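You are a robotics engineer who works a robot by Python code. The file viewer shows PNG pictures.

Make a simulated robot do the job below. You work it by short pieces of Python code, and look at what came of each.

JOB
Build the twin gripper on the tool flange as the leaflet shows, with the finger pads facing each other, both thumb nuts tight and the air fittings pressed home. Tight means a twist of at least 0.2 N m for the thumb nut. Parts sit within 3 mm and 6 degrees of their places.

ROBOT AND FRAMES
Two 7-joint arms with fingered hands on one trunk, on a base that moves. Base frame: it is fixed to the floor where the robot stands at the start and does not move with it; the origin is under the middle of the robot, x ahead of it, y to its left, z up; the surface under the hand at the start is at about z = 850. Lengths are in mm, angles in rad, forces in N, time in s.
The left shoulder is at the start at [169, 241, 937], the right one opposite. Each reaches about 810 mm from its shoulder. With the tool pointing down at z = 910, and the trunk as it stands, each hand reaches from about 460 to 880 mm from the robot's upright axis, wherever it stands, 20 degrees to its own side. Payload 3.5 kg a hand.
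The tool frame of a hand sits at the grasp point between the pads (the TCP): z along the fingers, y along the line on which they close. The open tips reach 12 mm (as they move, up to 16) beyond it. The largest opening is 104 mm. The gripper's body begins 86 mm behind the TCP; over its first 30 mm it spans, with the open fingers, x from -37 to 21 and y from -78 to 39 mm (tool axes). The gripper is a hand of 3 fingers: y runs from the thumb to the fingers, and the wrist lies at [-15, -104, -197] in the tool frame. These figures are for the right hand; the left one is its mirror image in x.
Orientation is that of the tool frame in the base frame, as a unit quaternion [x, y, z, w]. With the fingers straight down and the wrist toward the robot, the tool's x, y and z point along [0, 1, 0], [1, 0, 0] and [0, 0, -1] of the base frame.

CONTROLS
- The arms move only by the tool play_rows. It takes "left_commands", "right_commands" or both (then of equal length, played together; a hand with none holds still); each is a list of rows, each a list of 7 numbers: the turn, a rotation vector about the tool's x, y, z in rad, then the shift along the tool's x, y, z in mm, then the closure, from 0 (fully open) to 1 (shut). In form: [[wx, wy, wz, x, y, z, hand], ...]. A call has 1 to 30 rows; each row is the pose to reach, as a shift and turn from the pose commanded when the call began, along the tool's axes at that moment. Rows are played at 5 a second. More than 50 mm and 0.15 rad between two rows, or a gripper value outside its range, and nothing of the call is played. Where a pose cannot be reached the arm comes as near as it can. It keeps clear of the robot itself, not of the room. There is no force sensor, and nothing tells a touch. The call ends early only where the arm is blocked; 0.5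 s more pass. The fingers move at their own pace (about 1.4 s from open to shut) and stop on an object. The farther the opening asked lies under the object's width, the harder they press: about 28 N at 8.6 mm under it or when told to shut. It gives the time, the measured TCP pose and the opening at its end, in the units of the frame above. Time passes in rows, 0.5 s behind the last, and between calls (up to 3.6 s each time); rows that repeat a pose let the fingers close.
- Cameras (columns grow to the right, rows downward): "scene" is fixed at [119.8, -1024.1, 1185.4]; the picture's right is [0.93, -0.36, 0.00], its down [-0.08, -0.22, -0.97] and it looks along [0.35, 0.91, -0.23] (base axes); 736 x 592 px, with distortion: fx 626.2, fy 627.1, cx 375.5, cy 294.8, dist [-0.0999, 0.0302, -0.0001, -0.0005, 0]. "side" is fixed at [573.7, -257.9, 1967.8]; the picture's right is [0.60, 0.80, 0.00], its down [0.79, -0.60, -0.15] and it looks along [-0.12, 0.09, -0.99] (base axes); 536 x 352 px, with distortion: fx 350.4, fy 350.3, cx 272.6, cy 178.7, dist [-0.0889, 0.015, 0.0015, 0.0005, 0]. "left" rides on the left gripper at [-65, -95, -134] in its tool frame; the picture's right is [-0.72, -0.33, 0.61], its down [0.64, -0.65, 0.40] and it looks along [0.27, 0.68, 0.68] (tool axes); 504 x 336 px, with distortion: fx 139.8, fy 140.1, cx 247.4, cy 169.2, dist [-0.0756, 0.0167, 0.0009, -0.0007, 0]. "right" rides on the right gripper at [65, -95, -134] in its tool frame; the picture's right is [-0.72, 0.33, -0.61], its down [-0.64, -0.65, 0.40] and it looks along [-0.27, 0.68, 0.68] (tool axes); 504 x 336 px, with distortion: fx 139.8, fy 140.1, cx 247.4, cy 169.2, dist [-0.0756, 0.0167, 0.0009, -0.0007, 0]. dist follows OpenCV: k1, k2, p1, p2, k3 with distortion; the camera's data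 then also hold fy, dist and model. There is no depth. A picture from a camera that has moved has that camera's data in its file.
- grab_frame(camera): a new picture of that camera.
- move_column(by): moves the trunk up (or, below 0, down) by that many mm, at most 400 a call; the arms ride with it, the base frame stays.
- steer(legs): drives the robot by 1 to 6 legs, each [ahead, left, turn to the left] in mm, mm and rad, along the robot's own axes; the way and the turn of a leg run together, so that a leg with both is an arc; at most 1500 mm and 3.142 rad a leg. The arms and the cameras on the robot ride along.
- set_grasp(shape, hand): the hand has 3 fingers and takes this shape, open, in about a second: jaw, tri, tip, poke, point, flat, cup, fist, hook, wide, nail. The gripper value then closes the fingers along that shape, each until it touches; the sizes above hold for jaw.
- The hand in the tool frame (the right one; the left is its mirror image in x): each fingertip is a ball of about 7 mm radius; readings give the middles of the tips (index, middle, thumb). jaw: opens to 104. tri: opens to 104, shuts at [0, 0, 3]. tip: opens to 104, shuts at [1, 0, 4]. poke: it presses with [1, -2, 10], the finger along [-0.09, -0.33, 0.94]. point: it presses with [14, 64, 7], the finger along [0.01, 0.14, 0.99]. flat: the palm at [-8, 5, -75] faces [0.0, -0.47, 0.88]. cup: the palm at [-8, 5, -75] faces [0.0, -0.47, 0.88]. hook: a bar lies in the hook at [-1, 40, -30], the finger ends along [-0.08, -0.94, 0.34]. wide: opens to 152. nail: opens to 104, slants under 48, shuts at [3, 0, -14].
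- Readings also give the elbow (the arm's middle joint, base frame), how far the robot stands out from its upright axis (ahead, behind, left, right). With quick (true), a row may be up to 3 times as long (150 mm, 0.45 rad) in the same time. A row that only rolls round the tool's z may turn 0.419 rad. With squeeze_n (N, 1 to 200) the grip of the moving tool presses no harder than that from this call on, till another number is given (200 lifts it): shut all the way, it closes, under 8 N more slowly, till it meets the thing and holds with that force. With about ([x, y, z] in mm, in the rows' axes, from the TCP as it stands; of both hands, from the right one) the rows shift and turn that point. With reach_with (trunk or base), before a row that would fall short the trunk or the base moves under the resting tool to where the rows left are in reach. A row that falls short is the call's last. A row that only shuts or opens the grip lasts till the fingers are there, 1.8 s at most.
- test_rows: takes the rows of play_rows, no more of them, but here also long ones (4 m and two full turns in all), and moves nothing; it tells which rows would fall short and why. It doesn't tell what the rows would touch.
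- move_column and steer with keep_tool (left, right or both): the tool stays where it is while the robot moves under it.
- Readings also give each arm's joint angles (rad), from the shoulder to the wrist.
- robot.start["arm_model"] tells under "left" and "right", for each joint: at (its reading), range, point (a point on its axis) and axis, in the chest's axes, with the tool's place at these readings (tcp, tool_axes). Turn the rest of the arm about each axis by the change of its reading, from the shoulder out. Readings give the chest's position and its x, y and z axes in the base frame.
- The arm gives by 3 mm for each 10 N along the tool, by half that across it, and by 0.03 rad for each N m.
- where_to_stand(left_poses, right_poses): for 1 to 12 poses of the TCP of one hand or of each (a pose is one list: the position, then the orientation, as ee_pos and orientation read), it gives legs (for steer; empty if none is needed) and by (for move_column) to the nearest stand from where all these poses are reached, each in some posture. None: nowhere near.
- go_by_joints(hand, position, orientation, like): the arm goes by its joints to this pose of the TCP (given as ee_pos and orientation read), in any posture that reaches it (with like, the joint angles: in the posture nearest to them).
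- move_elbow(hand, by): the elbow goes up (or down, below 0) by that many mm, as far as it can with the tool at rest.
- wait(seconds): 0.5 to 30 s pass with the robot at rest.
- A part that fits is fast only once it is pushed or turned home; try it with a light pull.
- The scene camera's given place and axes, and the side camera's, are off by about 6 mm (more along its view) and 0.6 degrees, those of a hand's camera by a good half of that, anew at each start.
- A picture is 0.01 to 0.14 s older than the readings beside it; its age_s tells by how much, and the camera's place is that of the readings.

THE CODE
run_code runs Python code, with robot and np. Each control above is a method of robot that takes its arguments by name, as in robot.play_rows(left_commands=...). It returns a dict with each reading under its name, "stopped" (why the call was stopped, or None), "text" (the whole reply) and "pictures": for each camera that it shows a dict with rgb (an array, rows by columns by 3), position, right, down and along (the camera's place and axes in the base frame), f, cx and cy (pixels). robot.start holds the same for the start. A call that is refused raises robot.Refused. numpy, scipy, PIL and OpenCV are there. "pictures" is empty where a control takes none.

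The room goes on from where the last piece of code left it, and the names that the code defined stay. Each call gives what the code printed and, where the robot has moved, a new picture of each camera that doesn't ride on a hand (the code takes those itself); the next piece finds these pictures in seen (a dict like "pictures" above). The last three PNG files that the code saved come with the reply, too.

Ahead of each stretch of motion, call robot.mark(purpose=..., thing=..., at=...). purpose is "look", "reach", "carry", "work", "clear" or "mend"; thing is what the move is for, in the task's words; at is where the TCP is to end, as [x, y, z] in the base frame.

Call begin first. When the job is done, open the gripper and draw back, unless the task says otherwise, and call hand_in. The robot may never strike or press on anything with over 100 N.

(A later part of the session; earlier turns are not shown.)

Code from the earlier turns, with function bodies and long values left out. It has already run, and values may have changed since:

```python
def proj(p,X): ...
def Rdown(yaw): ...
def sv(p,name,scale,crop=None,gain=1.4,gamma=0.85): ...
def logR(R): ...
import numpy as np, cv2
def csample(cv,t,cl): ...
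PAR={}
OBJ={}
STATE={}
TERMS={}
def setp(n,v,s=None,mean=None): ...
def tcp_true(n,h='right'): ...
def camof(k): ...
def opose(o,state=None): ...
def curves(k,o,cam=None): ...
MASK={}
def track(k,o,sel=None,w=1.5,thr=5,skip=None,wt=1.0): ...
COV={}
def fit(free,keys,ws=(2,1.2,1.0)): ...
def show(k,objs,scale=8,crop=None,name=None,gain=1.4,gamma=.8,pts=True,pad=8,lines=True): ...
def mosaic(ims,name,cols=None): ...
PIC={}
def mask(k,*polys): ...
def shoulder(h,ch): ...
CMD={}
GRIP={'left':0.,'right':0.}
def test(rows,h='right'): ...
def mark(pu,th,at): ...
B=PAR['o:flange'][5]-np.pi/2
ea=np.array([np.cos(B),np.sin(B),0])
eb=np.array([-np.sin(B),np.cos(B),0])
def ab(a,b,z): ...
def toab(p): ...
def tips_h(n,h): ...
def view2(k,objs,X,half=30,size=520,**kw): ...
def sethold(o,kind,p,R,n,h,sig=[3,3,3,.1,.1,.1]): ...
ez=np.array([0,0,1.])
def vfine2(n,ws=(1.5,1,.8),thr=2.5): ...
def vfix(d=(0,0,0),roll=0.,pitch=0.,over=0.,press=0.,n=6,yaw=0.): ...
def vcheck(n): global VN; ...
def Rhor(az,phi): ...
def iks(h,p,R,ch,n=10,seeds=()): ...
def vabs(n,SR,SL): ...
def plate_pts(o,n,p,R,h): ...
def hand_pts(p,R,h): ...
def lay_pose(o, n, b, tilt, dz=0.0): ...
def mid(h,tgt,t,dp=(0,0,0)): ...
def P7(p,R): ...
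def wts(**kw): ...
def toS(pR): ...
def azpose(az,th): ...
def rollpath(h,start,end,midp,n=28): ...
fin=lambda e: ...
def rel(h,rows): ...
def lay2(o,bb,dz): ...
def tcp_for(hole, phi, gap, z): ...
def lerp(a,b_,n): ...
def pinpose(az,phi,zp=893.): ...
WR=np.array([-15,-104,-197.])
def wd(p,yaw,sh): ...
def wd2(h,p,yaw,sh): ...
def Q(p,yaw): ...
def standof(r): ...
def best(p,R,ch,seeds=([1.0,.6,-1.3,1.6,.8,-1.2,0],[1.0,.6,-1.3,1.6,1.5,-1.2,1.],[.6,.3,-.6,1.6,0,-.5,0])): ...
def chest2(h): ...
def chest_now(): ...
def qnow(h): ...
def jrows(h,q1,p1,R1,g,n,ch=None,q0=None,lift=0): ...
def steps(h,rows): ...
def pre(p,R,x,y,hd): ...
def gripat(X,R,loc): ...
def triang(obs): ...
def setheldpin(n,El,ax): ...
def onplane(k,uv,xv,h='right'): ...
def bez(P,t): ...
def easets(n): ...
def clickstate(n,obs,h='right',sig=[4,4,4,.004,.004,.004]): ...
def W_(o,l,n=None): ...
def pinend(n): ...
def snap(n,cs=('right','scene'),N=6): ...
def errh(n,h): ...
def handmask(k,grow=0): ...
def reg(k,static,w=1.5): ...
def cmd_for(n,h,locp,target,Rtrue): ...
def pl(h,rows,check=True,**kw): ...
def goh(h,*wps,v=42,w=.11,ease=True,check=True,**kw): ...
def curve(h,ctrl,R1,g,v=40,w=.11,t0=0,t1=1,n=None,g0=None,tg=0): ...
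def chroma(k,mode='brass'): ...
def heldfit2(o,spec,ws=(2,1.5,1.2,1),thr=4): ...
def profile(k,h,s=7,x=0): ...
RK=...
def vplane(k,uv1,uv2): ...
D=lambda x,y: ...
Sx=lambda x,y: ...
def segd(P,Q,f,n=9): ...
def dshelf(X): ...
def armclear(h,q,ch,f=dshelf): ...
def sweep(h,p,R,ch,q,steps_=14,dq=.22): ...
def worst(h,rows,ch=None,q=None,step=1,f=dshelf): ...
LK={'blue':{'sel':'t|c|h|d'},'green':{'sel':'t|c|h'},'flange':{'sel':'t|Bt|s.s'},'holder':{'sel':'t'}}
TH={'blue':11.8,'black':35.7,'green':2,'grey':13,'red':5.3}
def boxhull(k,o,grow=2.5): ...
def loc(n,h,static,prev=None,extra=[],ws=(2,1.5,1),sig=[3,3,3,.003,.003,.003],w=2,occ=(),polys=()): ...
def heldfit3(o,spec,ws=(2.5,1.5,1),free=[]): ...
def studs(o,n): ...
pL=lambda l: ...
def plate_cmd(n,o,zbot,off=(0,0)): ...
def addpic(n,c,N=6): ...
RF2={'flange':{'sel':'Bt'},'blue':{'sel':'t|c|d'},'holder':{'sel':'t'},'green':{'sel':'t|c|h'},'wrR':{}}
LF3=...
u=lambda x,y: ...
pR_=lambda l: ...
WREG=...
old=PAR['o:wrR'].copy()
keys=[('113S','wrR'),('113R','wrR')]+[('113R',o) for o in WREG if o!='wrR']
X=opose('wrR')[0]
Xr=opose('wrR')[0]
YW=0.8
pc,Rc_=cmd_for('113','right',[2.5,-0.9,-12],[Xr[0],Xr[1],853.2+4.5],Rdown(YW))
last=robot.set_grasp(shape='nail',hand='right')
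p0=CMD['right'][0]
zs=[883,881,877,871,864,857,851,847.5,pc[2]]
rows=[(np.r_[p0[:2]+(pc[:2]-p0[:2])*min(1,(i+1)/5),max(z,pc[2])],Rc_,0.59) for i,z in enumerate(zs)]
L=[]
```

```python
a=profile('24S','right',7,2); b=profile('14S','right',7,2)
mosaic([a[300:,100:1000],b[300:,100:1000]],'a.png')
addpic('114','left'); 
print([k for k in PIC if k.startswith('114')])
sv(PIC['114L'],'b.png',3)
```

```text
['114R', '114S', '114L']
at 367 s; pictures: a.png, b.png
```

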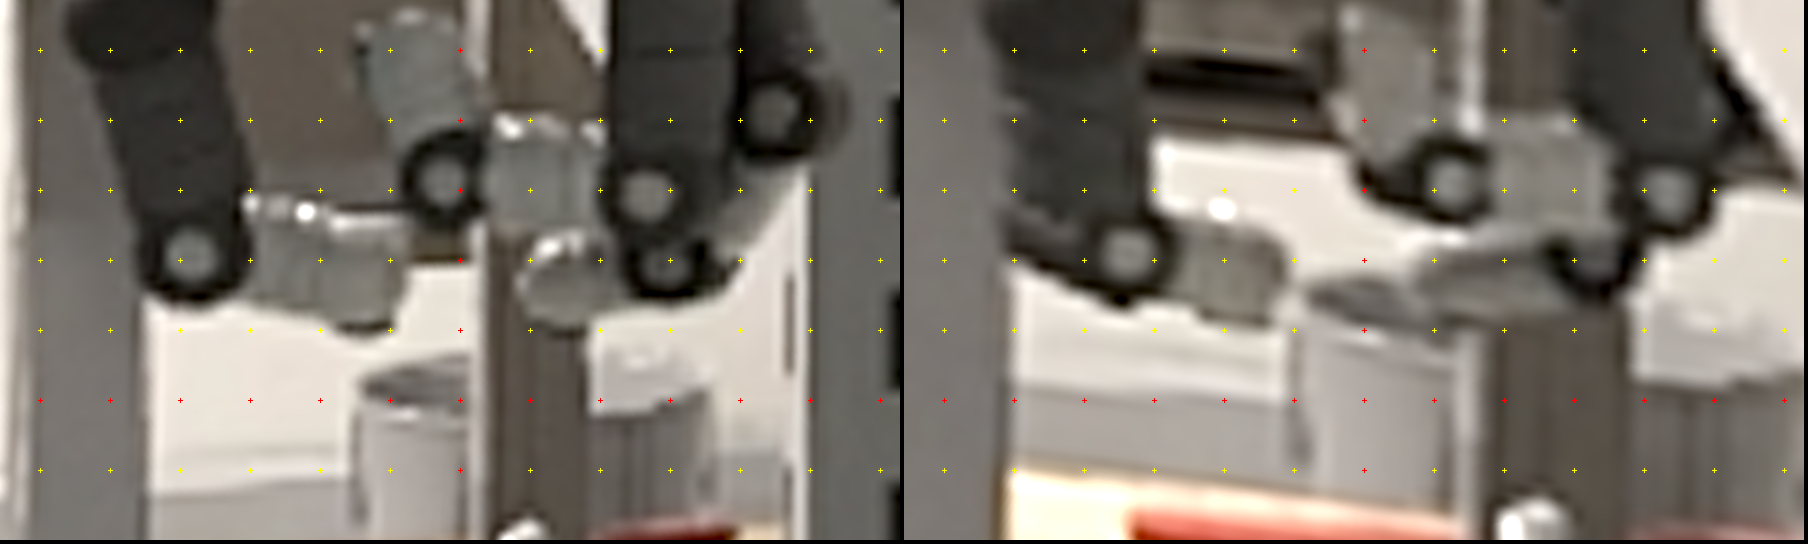

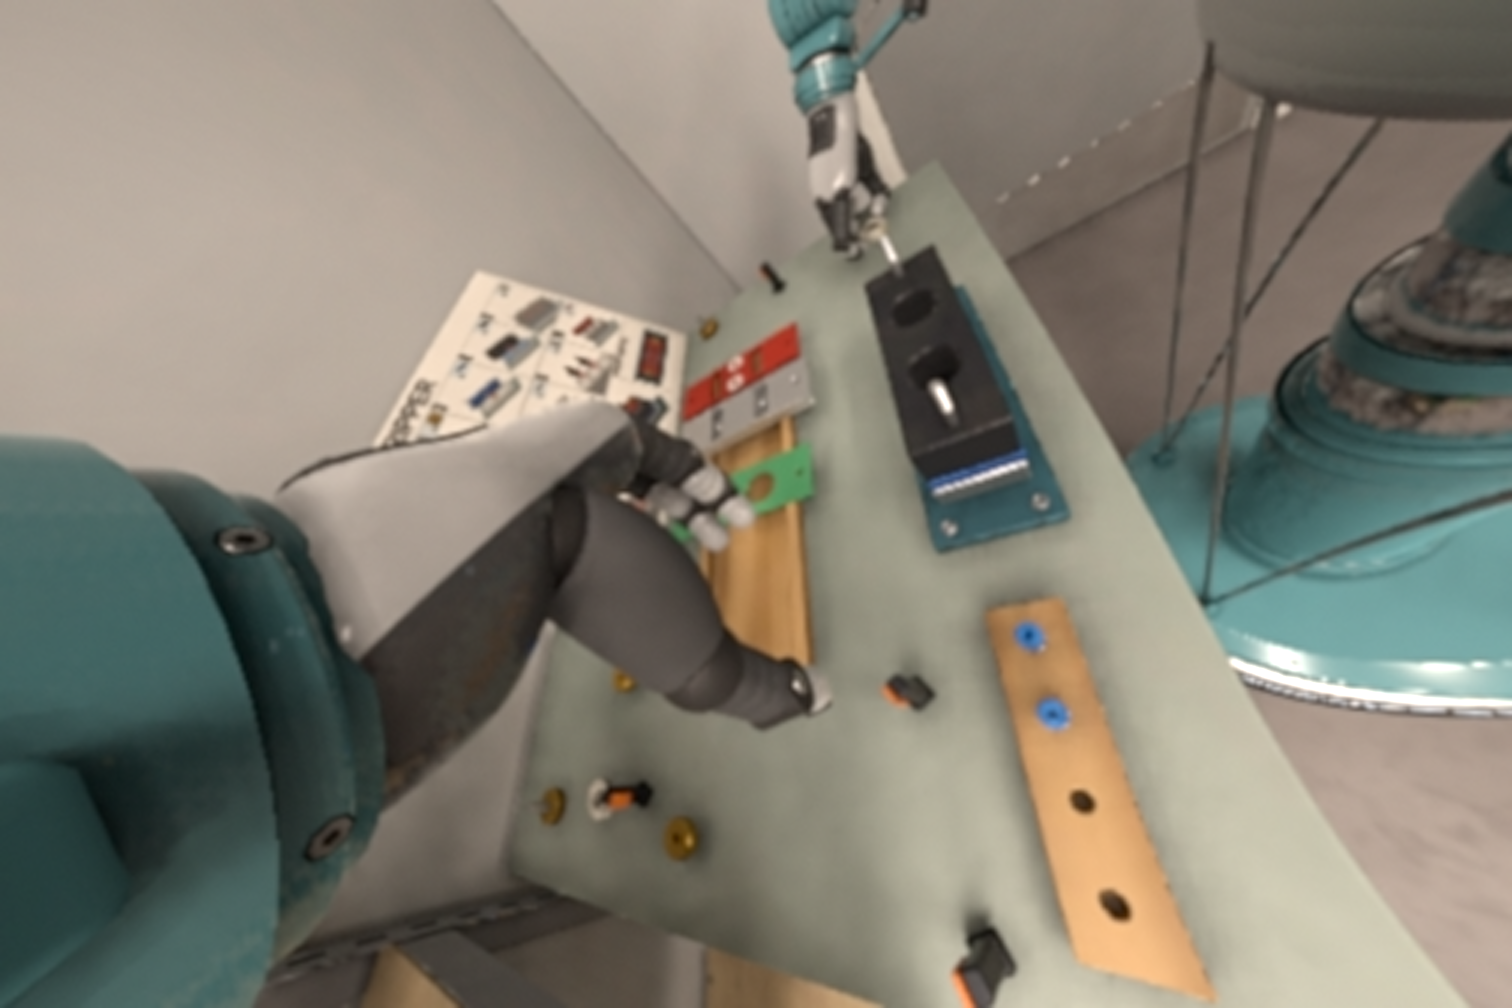

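```python
tp,tR=tcp_true('114'); print('ring in tool',tR.T@(Xr-tp))
pc,Rc_=cmd_for('114','right',[1.6,-1.2,0],[Xr[0],Xr[1],842.0],Rdown(YW))
print(pc-CMD['right'][0],logR(Rc_@CMD['right'][1].T))
mark('reach','white ring',pc)
pl('right',[(pc+[0,0,1],Rc_,.59),(pc,Rc_,.59),(pc,Rc_,1.0)],squeeze_n=5)
snap('115'); loc('115','right',{k:v for k,v in WREG.items() if k!='wrR'},prev='114')
mosaic([view2('115S',['wrR'],Xr,half=45,size=900,gain=2.0),view2('115R',['wrR'],Xr,half=45,size=900,gain=1.6)],'a.png')
```

```text
ring in tool [  1.634  -0.11  -15.231]
[ 0.722  0.872 -3.812] [0.004 0.001 0.008]
t=368.6 stop=None pos=[ 345.3 -446.8  843.4] yaw=0.806 tilt=[0.002 0.004] gap=32.1 tips=[[1.9, 21.3, -14.0], [-9.6, -4.1, -47.3], [0.8, -23.6, -14.7]]
  q=[1.543, 1.449, -2.236, 2.145, 1.028, -0.29, 0.038] elbow=[116.6, -678.1, 1215.5] chest=[68.8, -135.5, 1242.4] base=[31.8, -134.4, -0.055]
  read-cmd=[1.2 1.3 2.7] rot=[-0.003 -0.004  0.004]
  TEXT: right joints allow a turn about the tool's z of: [0.0, 0.0]
true 115 right [ 342.35 -448.89  844.81] true-cmd [-1.79 -0.84  4.09] [-0.007 -0.006 -0.004] n [-3.23  -2.02   1.585 -0.005 -0.001 -0.005] sd [0.4  0.4  0.38]
at 369 s; pictures: scene, side, a.png
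```

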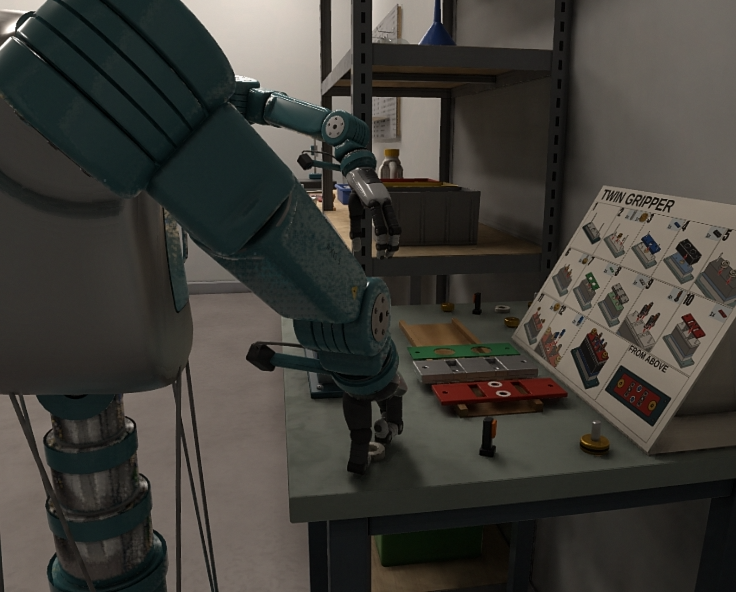

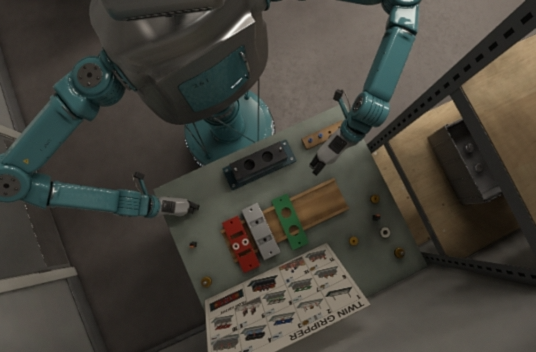

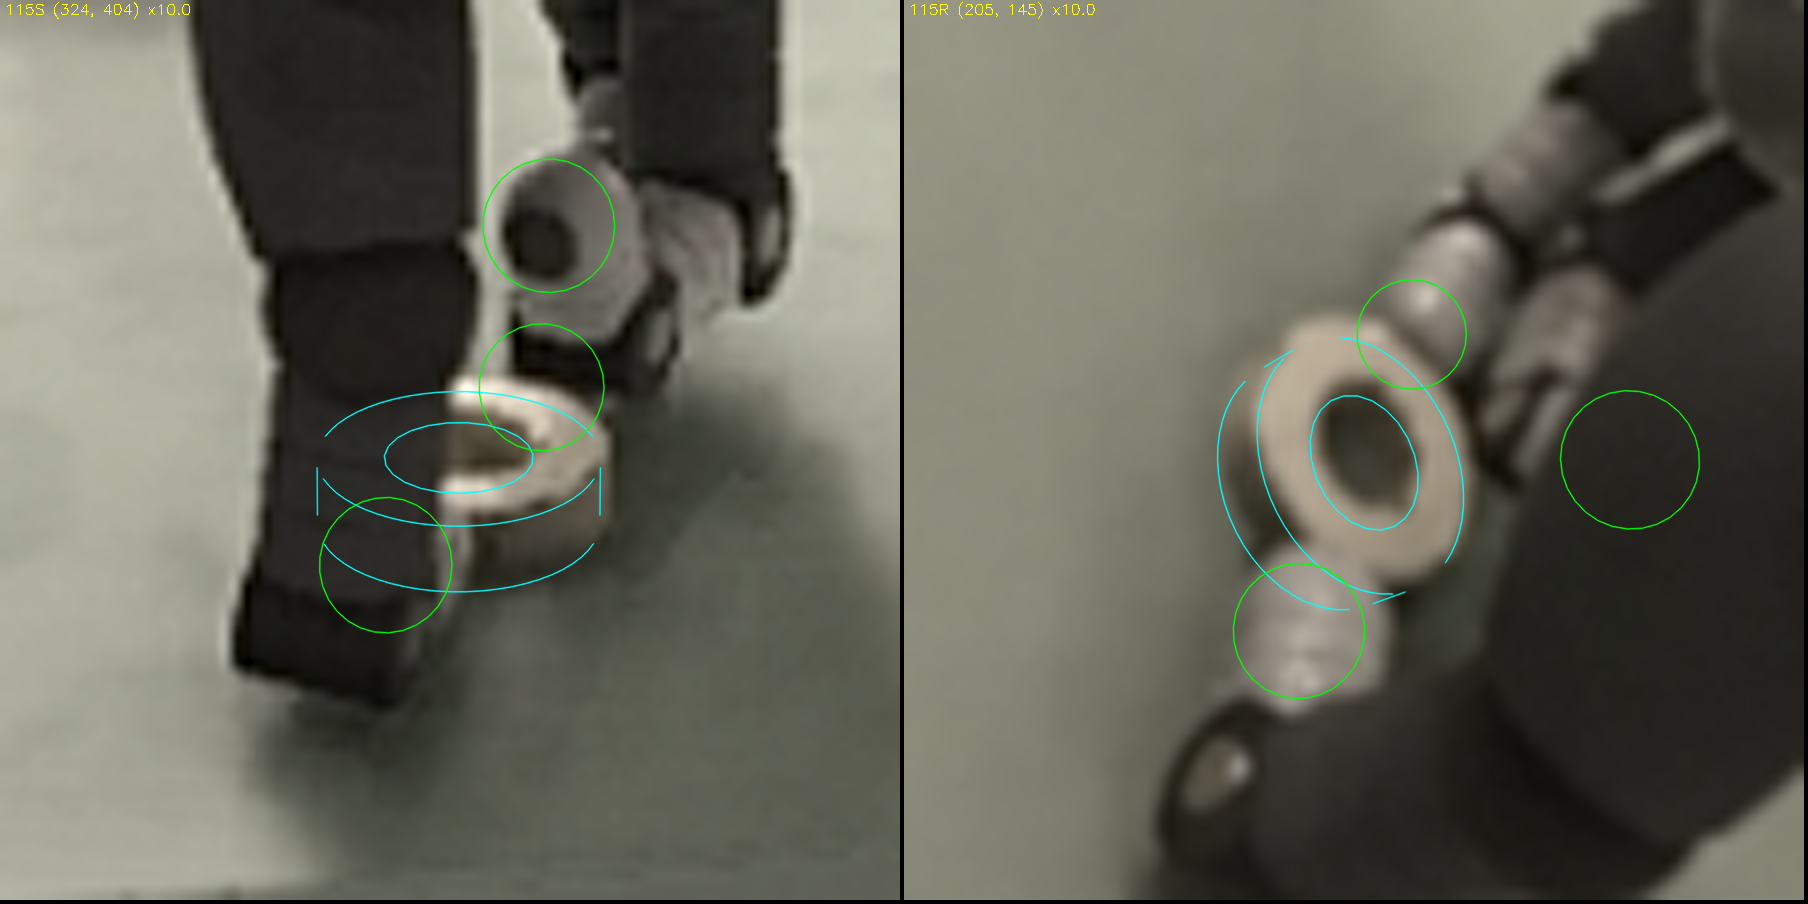

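```python
p0,R0=CMD['right']
mark('carry','white ring',p0+[0,0,28])
pl('right',[(p0+[0,0,z],R0,1.0) for z in (5,12,20,28)],squeeze_n=5)
snap('116'); loc('116','right',{k:v for k,v in WREG.items() if k!='wrR'},prev='115')
tp,tR=tcp_true('116')
sethold('hw','wring',tp+tR@[1.5,-1,-16.5],np.eye(3),'116','right',sig=[3,3,3,.15,.15,1e-4])
X=opose('hw','116')[0]
mosaic([view2('116S',['hw'],X,half=45,size=900,gain=2.0),view2('116R',['hw'],X,half=45,size=900,gain=1.6)],'a.png')
```

```text
t=369.9 stop=None pos=[ 343.4 -448.5  869.3] yaw=0.806 tilt=[0.002 0.004] gap=25.8 tips=[[3.0, 18.4, -14.3], [-10.1, -3.1, -55.4], [1.8, -22.5, -14.8]]
  q=[1.606, 1.517, -2.204, 2.211, 1.157, -0.382, -0.075] elbow=[93.5, -680.0, 1221.2] chest=[69.1, -135.7, 1242.4] base=[31.7, -134.4, -0.055]
  read-cmd=[-0.7 -0.4  0.6] rot=[-0.003 -0.004  0.004]
  TEXT: right joints allow a turn about the tool's z of: [0.0, 0.0]
true 116 right [ 340.48 -449.13  871.15] true-cmd [-3.66 -1.08  2.44] [-0.009 -0.002 -0.006] n [-3.438 -0.501  1.934 -0.006  0.002 -0.009] sd [0.44 0.43 0.46]
at 370 s; pictures: scene, side, a.png
```

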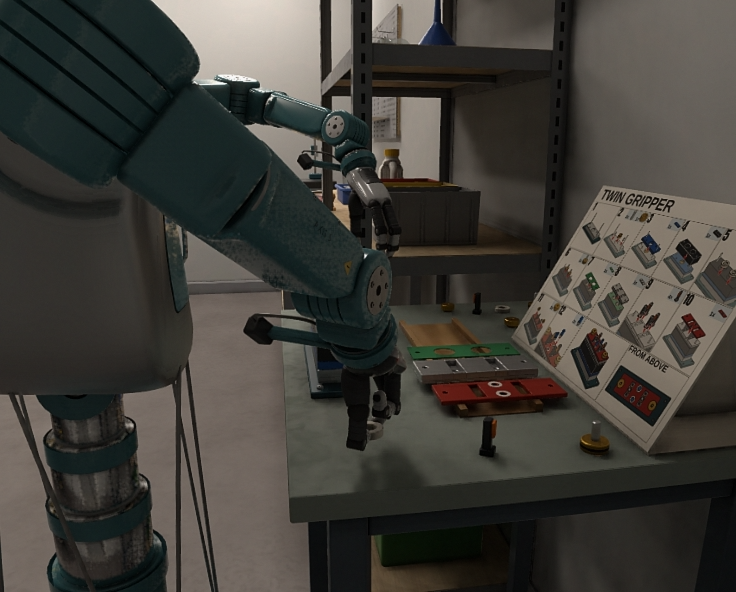

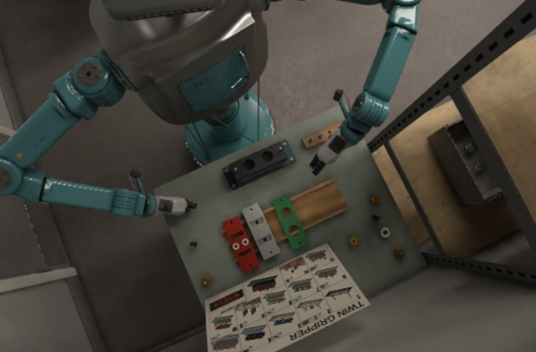

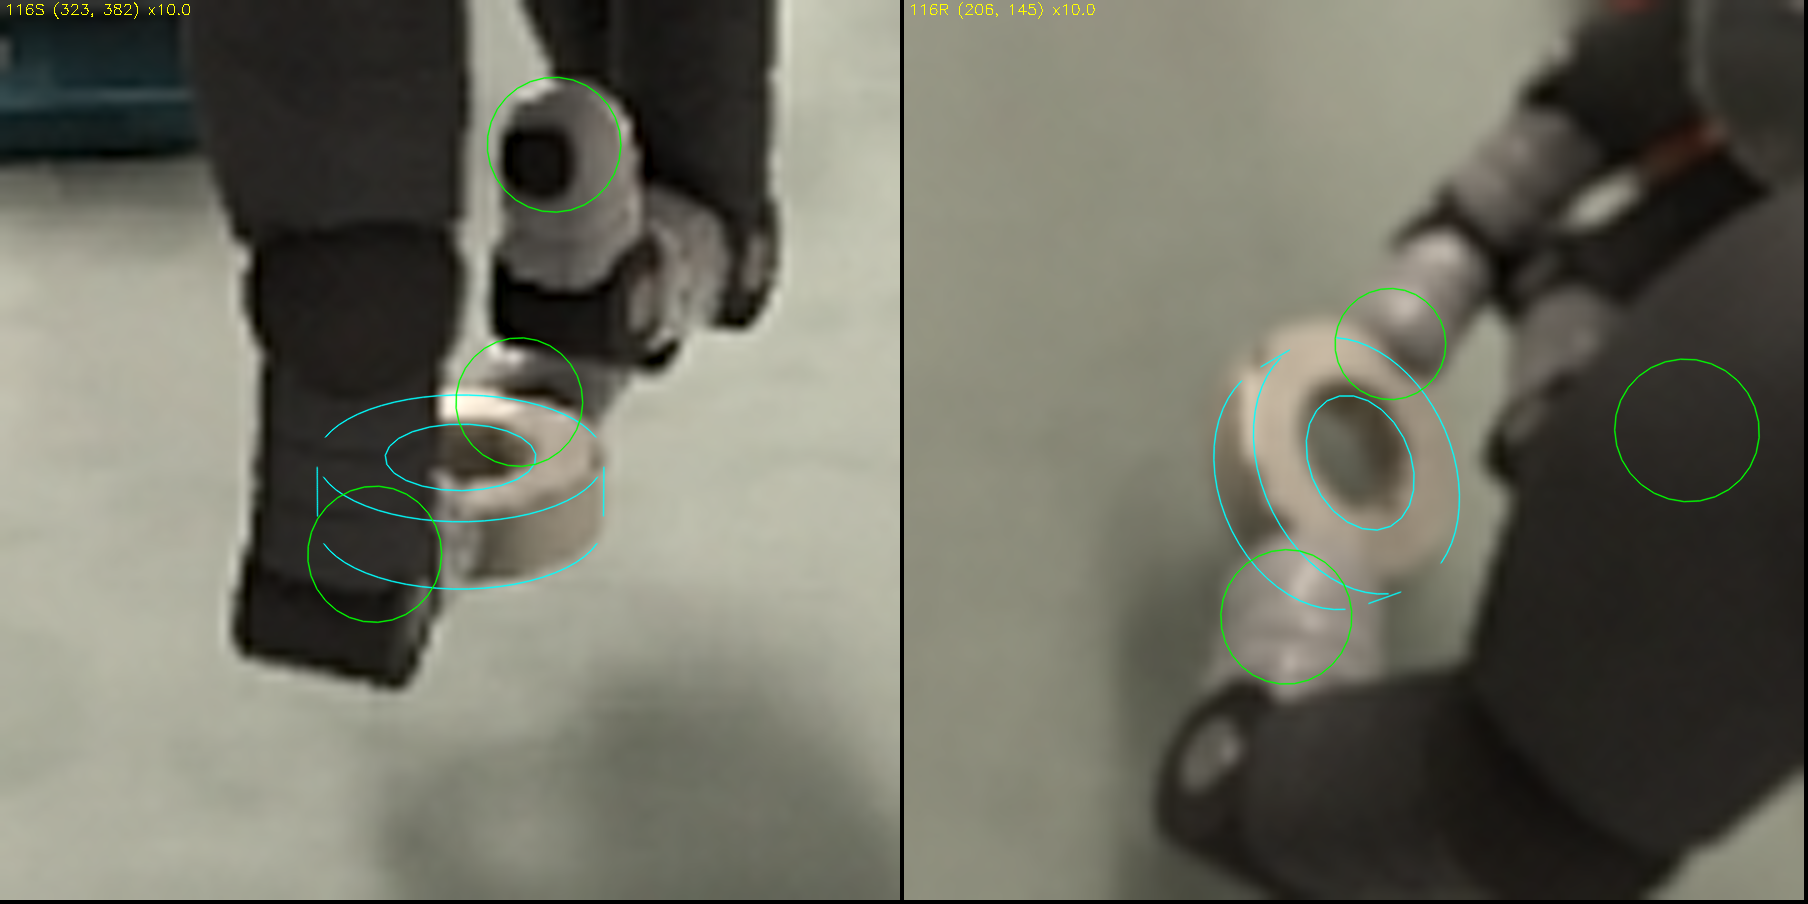

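```python
def ballmask(k,h,r=7.5,extra=()):
    n=PIC[k]['state']; cam=camof(k); P=[]
    for X in tips_h(n,h):
        d=X-cam['position']; d/=np.linalg.norm(d); u_=np.cross(d,[0,0,1.]); u_/=np.linalg.norm(u_); v_=np.cross(d,u_)
        P.append(proj(cam,np.array([X+r*(np.cos(t)*u_+np.sin(t)*v_) for t in np.linspace(0,6.283,16)])))
    return P
PAR['o:hw'][:3]+=[-.5,1,1]
for k in [k for k in TERMS if k[1]=='hw']: del TERMS[k]
MASK.pop('116R',None); MASK.pop('116S',None)
mask('116R',*ballmask('116R','right',8.5)[::2])
mask('116S',np.array([[340,400],[368,400],[368,460],[340,460]]))
track('116R','hw',sel='ot|in|ob',w=2); track('116S','hw',sel='ot|in|ob|os',w=2)
fit(['o:hw'],[('116R','hw'),('116S','hw')],ws=(2,1.5,1,1)); print(PAR['o:hw'],COV['o:hw'])
X=opose('hw','116')[0]
mosaic([view2('116S',['hw'],X,half=25,size=800,gain=2.0),view2('116R',['hw'],X,half=25,size=800,gain=1.6)],'a.png')
BORE=[W_('black',[s*30.0,0,0]) for s in(-1,1)]; print([toab(b) for b in BORE])
tgt=BORE[0]+[0,0,-8.5+14]
rows=curve('right',[ab(455,-380,930),ab(480,-230,1010),ab(420,-118,985),tgt+[1.5,0,0]],B,1.0,v=30,w=.09,t0=.2,t1=.85)
print(len(rows),steps('right',rows),test(rows))
sh=shoulder('right',chest_now())
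for p,R,g in rows: print(toab(p).round(0),round(np.linalg.norm(p+R@WR-sh)),end='; ')
```

```text
[-2.708  1.097 15.616 -0.001 -0.069  0.775] [0.117 0.209 0.161 0.009 0.014 0.   ]
[array([ 412.5, -114.5,  930. ]), array([412.5, -54.5, 929.7])]
TEST: right hand would fall short: row 10, 11, 12, 13, 14, 15 (row 10: joint 4 at its end (1 is at the shoulder); short by 16.0 mm and 0.07 rad; another posture of the arm reaches the last pose; with reach_with the robot looks for a place from which the rows are in reach)
19 (np.float64(18.112930485753882), np.float64(0.08689688112330711)) False
[ 435. -366.  877.] 312; [ 441. -362.  894.] 307; [ 445. -353.  908.] 300; [ 449. -340.  922.] 294; [ 452. -326.  933.] 280; [ 453. -311.  943.] 267; [ 454. -295.  951.] 254; [ 454. -279.  958.] 244; [ 454. -262.  964.] 236; [ 452. -244.  969.] 231; [ 450. -227.  973.] 229; [ 447. -209.  975.] 231; [ 443. -191.  976.] 236; [ 439. -174.  975.] 245; [ 434. -157.  972.] 257; [ 428. -141.  967.] 270; [ 421. -126.  958.] 280; [ 416. -116.  944.] 289; [ 414. -114.  936.] 292;
at 370 s; pictures: scene, side, a.png
```

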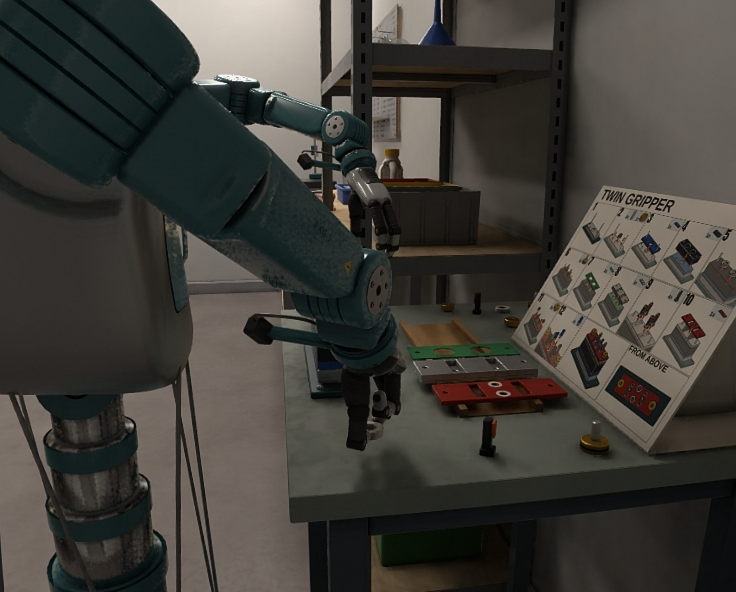

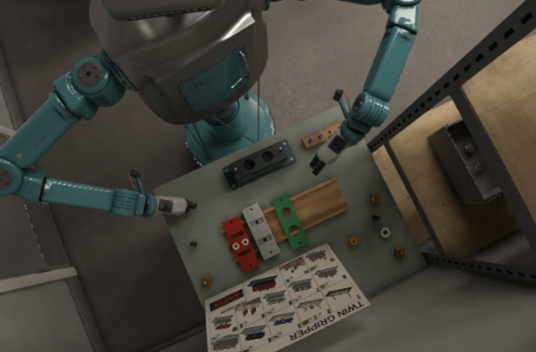

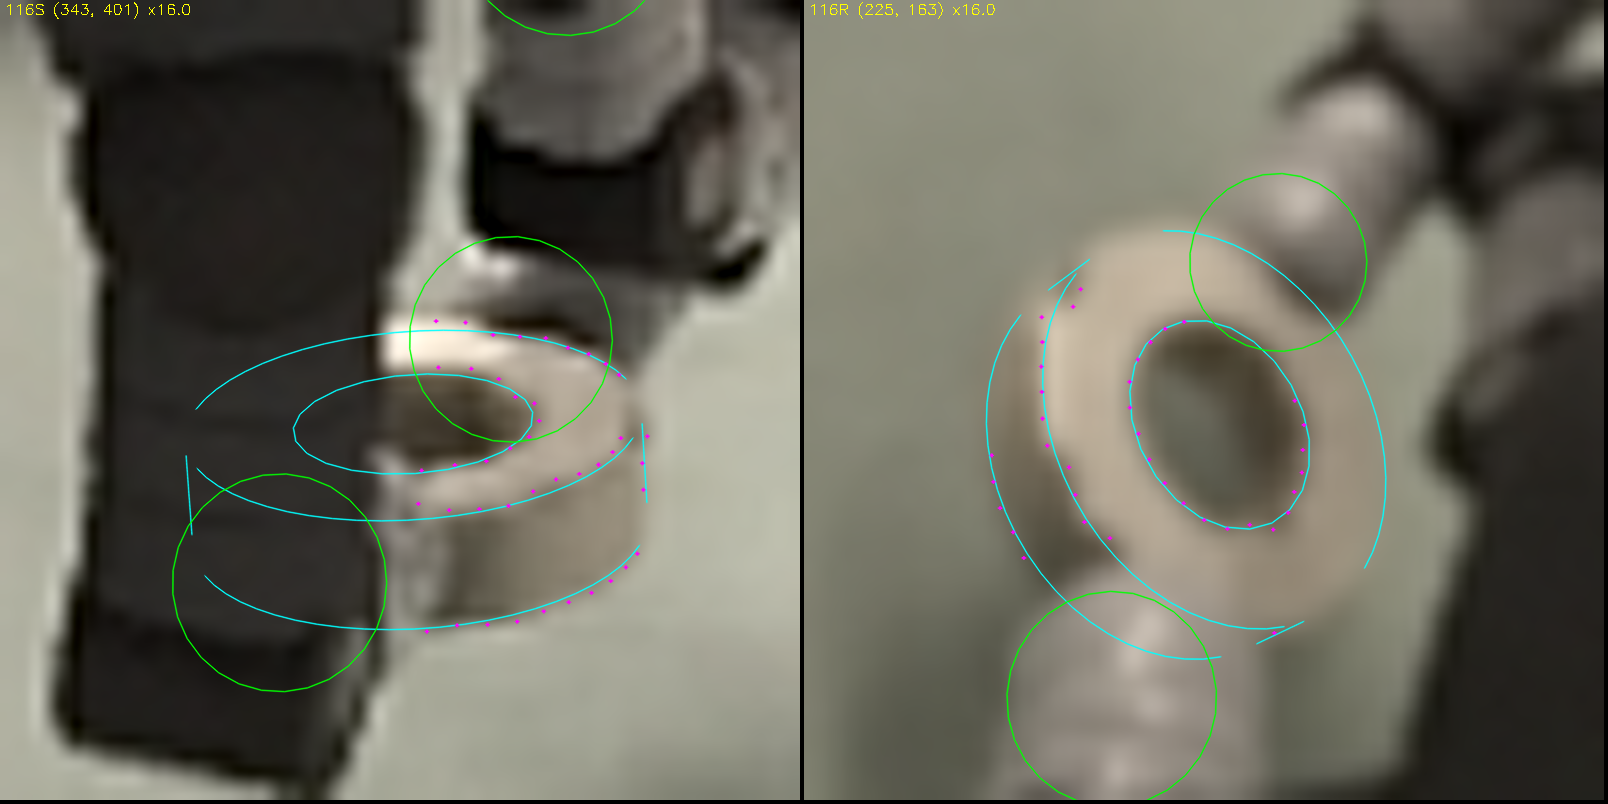

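```python
rows=curve('right',[ab(470,-385,920),ab(560,-240,975),ab(440,-112,985),tgt+[1.5,0,0]],B,1.0,v=28,w=.09,t0=.15,t1=.8)
print(len(rows),steps('right',rows),test(rows))
for p,R,g in rows: print(toab(p).round(0),round(np.linalg.norm(p+R@WR-sh)),end='; ')
print()
if test(rows):
    mark('carry','white ring',tgt)
    pl('right',rows,squeeze_n=5)
    snap('117',('right','scene','left'))
    X=opose('hw','117')[0]
    mosaic([view2('117S',['hw','black'],X,half=45,size=640,gain=2.0),view2('117R',['hw','black'],X,half=60,size=640,gain=1.6),view2('117L',['hw','black'],X,half=30,size=640,gain=1.6)],'a.png')
```

```text
19 (np.float64(19.12489580958078), np.float64(0.08689688112330711)) True
[ 437. -366.  876.] 315; [ 450. -363.  890.] 316; [ 461. -354.  902.] 317; [ 471. -342.  913.] 310; [ 479. -327.  923.] 301; [ 484. -311.  931.] 292; [ 489. -294.  939.] 284; [ 491. -276.  945.] 277; [ 491. -258.  951.] 272; [ 490. -239.  956.] 268; [ 487. -221.  960.] 266; [ 482. -202.  962.] 267; [ 475. -185.  964.] 271; [ 467. -167.  965.] 276; [ 457. -151.  963.] 283; [ 445. -136.  960.] 287; [ 432. -124.  954.] 290; [ 419. -115.  943.] 292; [ 414. -114.  936.] 292; 
t=374.2 stop=None pos=[ 379.4 -198.2  934.9] yaw=-0.213 tilt=[0.001 0.006] gap=25.8 tips=[[3.0, 18.4, -14.3], [-9.0, -3.0, -56.7], [1.8, -22.5, -14.8]]
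  q=[1.456, 0.302, -1.831, 2.297, 0.665, -1.845, 2.149] elbow=[358.9, -456.2, 1171.3] chest=[68.8, -135.7, 1243.0] base=[31.7, -134.4, -0.055]
  read-cmd=[-0.8  1.5 -0.6] rot=[ 0.006 -0.001  0.002]
  TEXT: right joints allow a turn about the tool's z of: [0.873, -1.571]
at 374 s; pictures: scene, side, a.png
```

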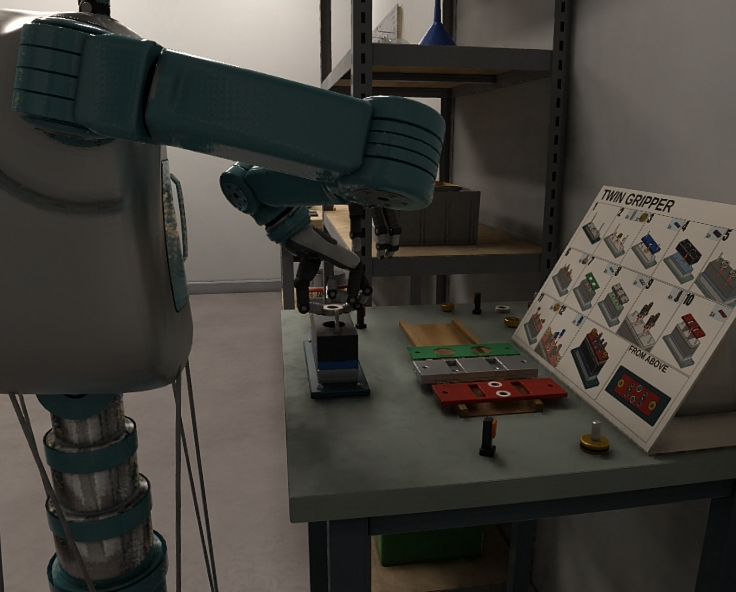

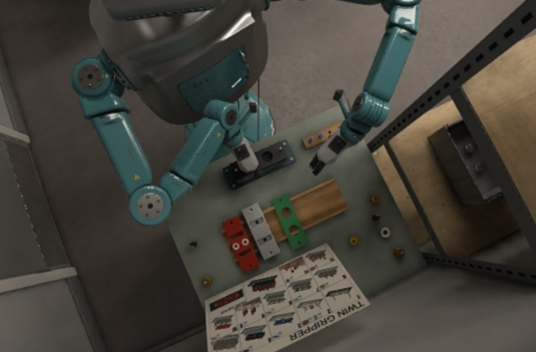

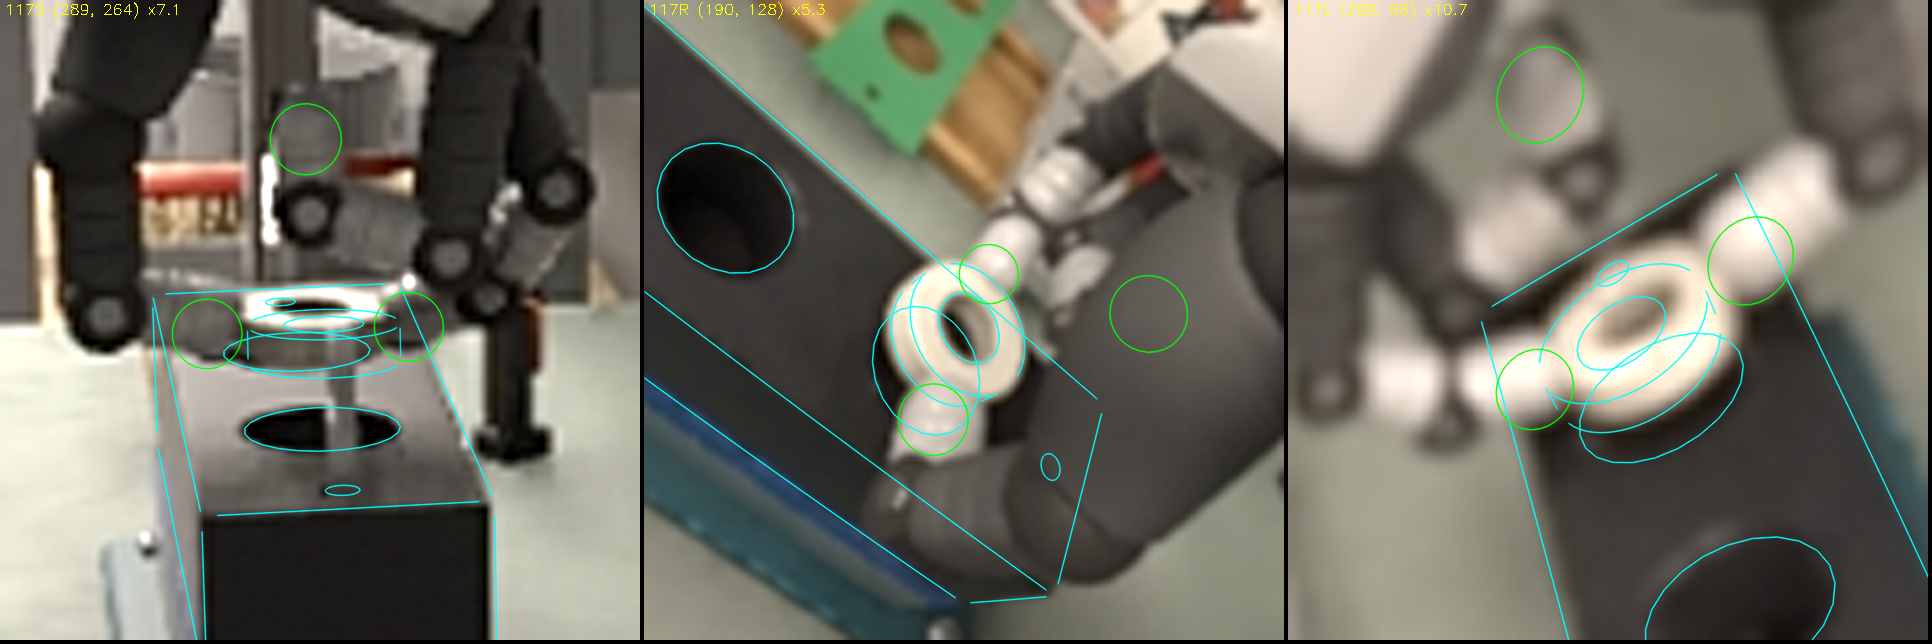

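```python
print(RF2,LF3,RK,LK,sep='\n')
RB={'black':dict(sel='t|c\\+'),'flange':dict(sel='Bt|Bb'),'green':dict(sel='t|c|h'),'holder':dict(sel='t')}
LB={'black':dict(sel='t|c\\+'),'flange':dict(sel='Bt'),'green':dict(sel='t|c'),'holder':dict(sel='t'),'grey':dict(sel='t'),'red':dict(sel='t')}
loc('117','right',RB,occ=['hw'],w=3,ws=(3,2,1.5,1))
loc('117','left',LB,occ=['hw'],w=3,ws=(3,2,1.5,1))
a=show('117R',list(RB),3.5,crop=(0,0,330,336)); b=show('117L',list(LB),3.5,crop=(180,0,504,336)); mosaic([a[:,:950],b[:,:950]],'a.png')
```

```text
{'flange': {'sel': 'Bt'}, 'blue': {'sel': 't|c|d'}, 'holder': {'sel': 't'}, 'green': {'sel': 't|c|h'}, 'wrR': {}}
{'flange': {'sel': 'Bt|sLs'}, 'blue': {'sel': 't|d'}, 'holder': {'sel': 't'}, 'green': {'sel': 't|c|h'}, 'grey': {'sel': 't|h|p'}, 'red': {'sel': 't-x|t-y'}}
{'black': {'sel': 't|c|h'}, 'blue': {'sel': 't|c|h|d'}, 'green': {'sel': 't|c|h'}, 'grey': {'sel': 't|h'}, 'flange': {'sel': 't|Bt'}}
{'blue': {'sel': 't|c|h|d'}, 'green': {'sel': 't|c|h'}, 'flange': {'sel': 't|Bt|s.s'}, 'holder': {'sel': 't'}}
Traceback (most recent call last):
  File "code249", line 5, in <module>
    loc('117','right',RB,occ=['hw'],w=3,ws=(3,2,1.5,1))
    ~~~^^^^^^^^^^^^^^^^^^^^^^^^^^^^^^^^^^^^^^^^^^^^^^^^
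  File "code213", line 10, in loc
    handmask(k); mask(k,*[boxhull(k,o) for o in occ],*polys)
                          ~~~~~~~^^^^^
  File "code213", line 3, in boxhull
    p,R=opose(o,PIC[k]['state']); t=TH[OBJ[o]['kind']]
                                    ~~^^^^^^^^^^^^^^^^
KeyError: 'wring'
at 374 s; pictures: none, as the robot has not moved
```

```python
_boxhull0=boxhull
def boxhull(k,o,grow=2.5):
    if OBJ[o]['kind'] in TH: return _boxhull0(k,o,grow)
    C,p,R,cl,cam=curves(k,o); P=np.concatenate([csample(cv,np.linspace(0,1,12),cl)[0] for cv in C.values()])@R.T+p
    uv=proj(cam,P); uv=np.concatenate([uv+grow*np.array(d) for d in [(1,0),(-1,0),(0,1),(0,-1)]])
    return cv2.convexHull(uv.astype(np.float32))[:,0]
loc('117','right',RB,occ=['hw'],w=3,ws=(3,2,1.5,1),polys=[[(236,195),(300,190),(300,245),(228,235)]])
loc('117','left',LB,occ=['hw'],w=3,ws=(3,2,1.5,1),polys=[[(262,50),(335,50),(335,88),(262,102)]])
a=show('117R',list(RB),3,crop=(0,0,330,336)); b=show('117L',list(LB),3,crop=(180,0,504,336)); mosaic([a[:,:950],b[:,:950]],'a.png')
```

```text
true 117 right [ 378.03 -197.19  936.39] true-cmd [-2.19  2.47  0.89] [ 0.003 -0.003 -0.   ] n [-0.97   0.618  1.422 -0.    -0.    -0.003] sd [0.09 0.08 0.14]
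true 117 left [ 501.84  -21.41 1002.02] true-cmd [0.09 0.86 2.02] [ 0.001  0.003 -0.004] n [ 0.845 -0.283  0.291 -0.001  0.001 -0.001] sd [0.12 0.13 0.14]
at 374 s; pictures: a.png
```

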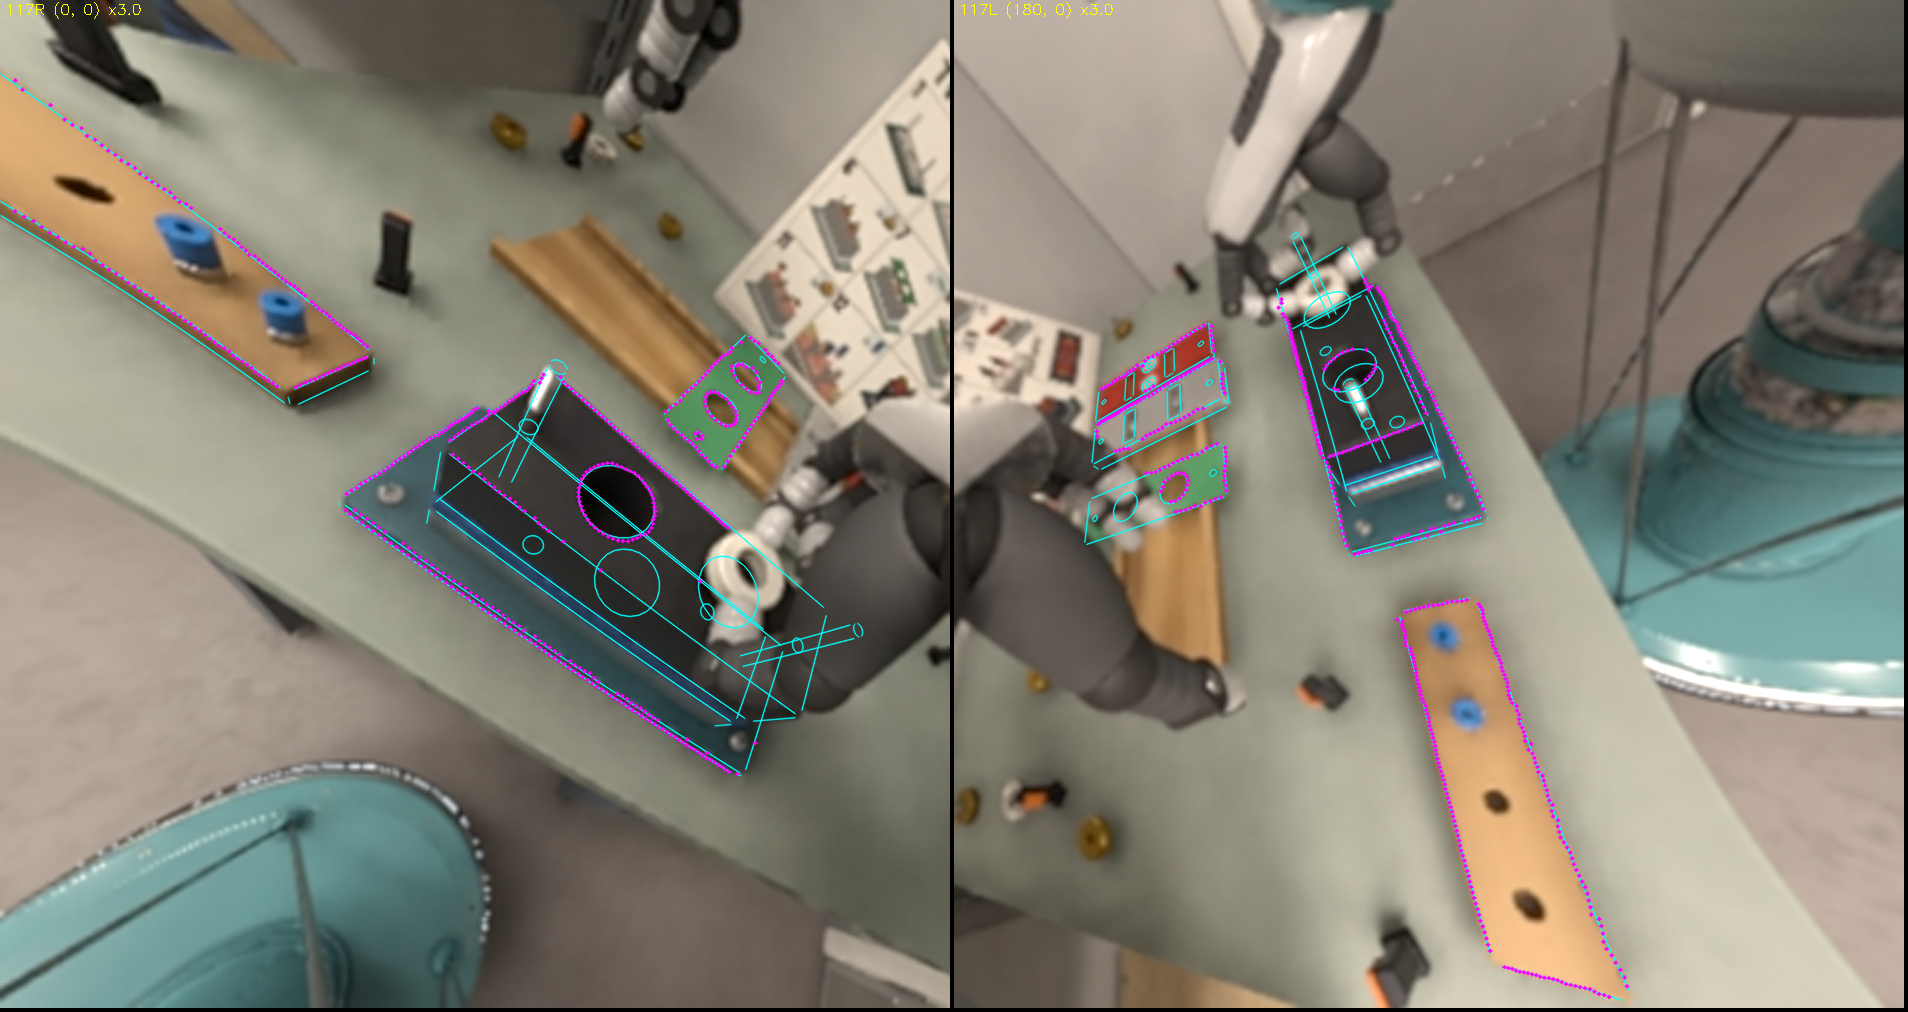

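```python
def ringfit(n,o='hw',h='right',cams='RSL',sig=[1.5,1.5,1.5,.08,.08,1e-4],sels={}):
    for k in [k for k in TERMS if k[1]==o]: del TERMS[k]
    setp('o:'+o,PAR['o:'+o],sig); keys=[]
    for c in cams:
        k=n+c
        if k not in PIC: continue
        MASK.pop(k,None); mask(k,*ballmask(k,h,7.5)[::2])
        track(k,o,sel=sels.get(c,{'R':'ot|in|ob','S':'ot|in','L':'ot|in|ob','D':'ot|in'}[c]),w=2); keys.append((k,o))
    fit(['o:'+o],keys,ws=(2,1.5,1,1)); p,R=opose(o,n); Hh=PAR['d:wring'][2]
    print(PAR['o:'+o].round(3),COV['o:'+o].round(3)); bot=p-R[:,2]*Hh
    print('bottom',toab(bot).round(2),'normal',(R[:,2]@np.array([ea,eb,ez]).T).round(3)); return bot,R
bot,Rr=ringfit('117'); print('off',toab(bot)-toab(BORE[0]))
X=opose('hw','117')[0]
mosaic([view2('117S',['hw','black'],X+[0,0,-8],half=25,size=640,gain=1.6),view2('117R',['hw','black'],X,half=25,size=640,gain=1.1),view2('117L',['hw','black'],X,half=16,size=640,gain=1.1)],'a.png')
mosaic([view2('117S',[],X+[0,0,-8],half=25,size=640,gain=2.2,lines=False),view2('117R',[],X,half=25,size=640,gain=1.1,lines=False),view2('117L',[],X,half=16,size=640,gain=1.1,lines=False)],'b.png')
```

```text
[-3.917 -0.637 17.334  0.    -0.036  0.775] [0.104 0.121 0.099 0.011 0.009 0.   ]
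bottom [ 410.7 -108.6  945.9] normal [-0.002  0.033  0.999]
off [-1.8  5.9 15.9]
at 374 s; pictures: a.png, b.png
```

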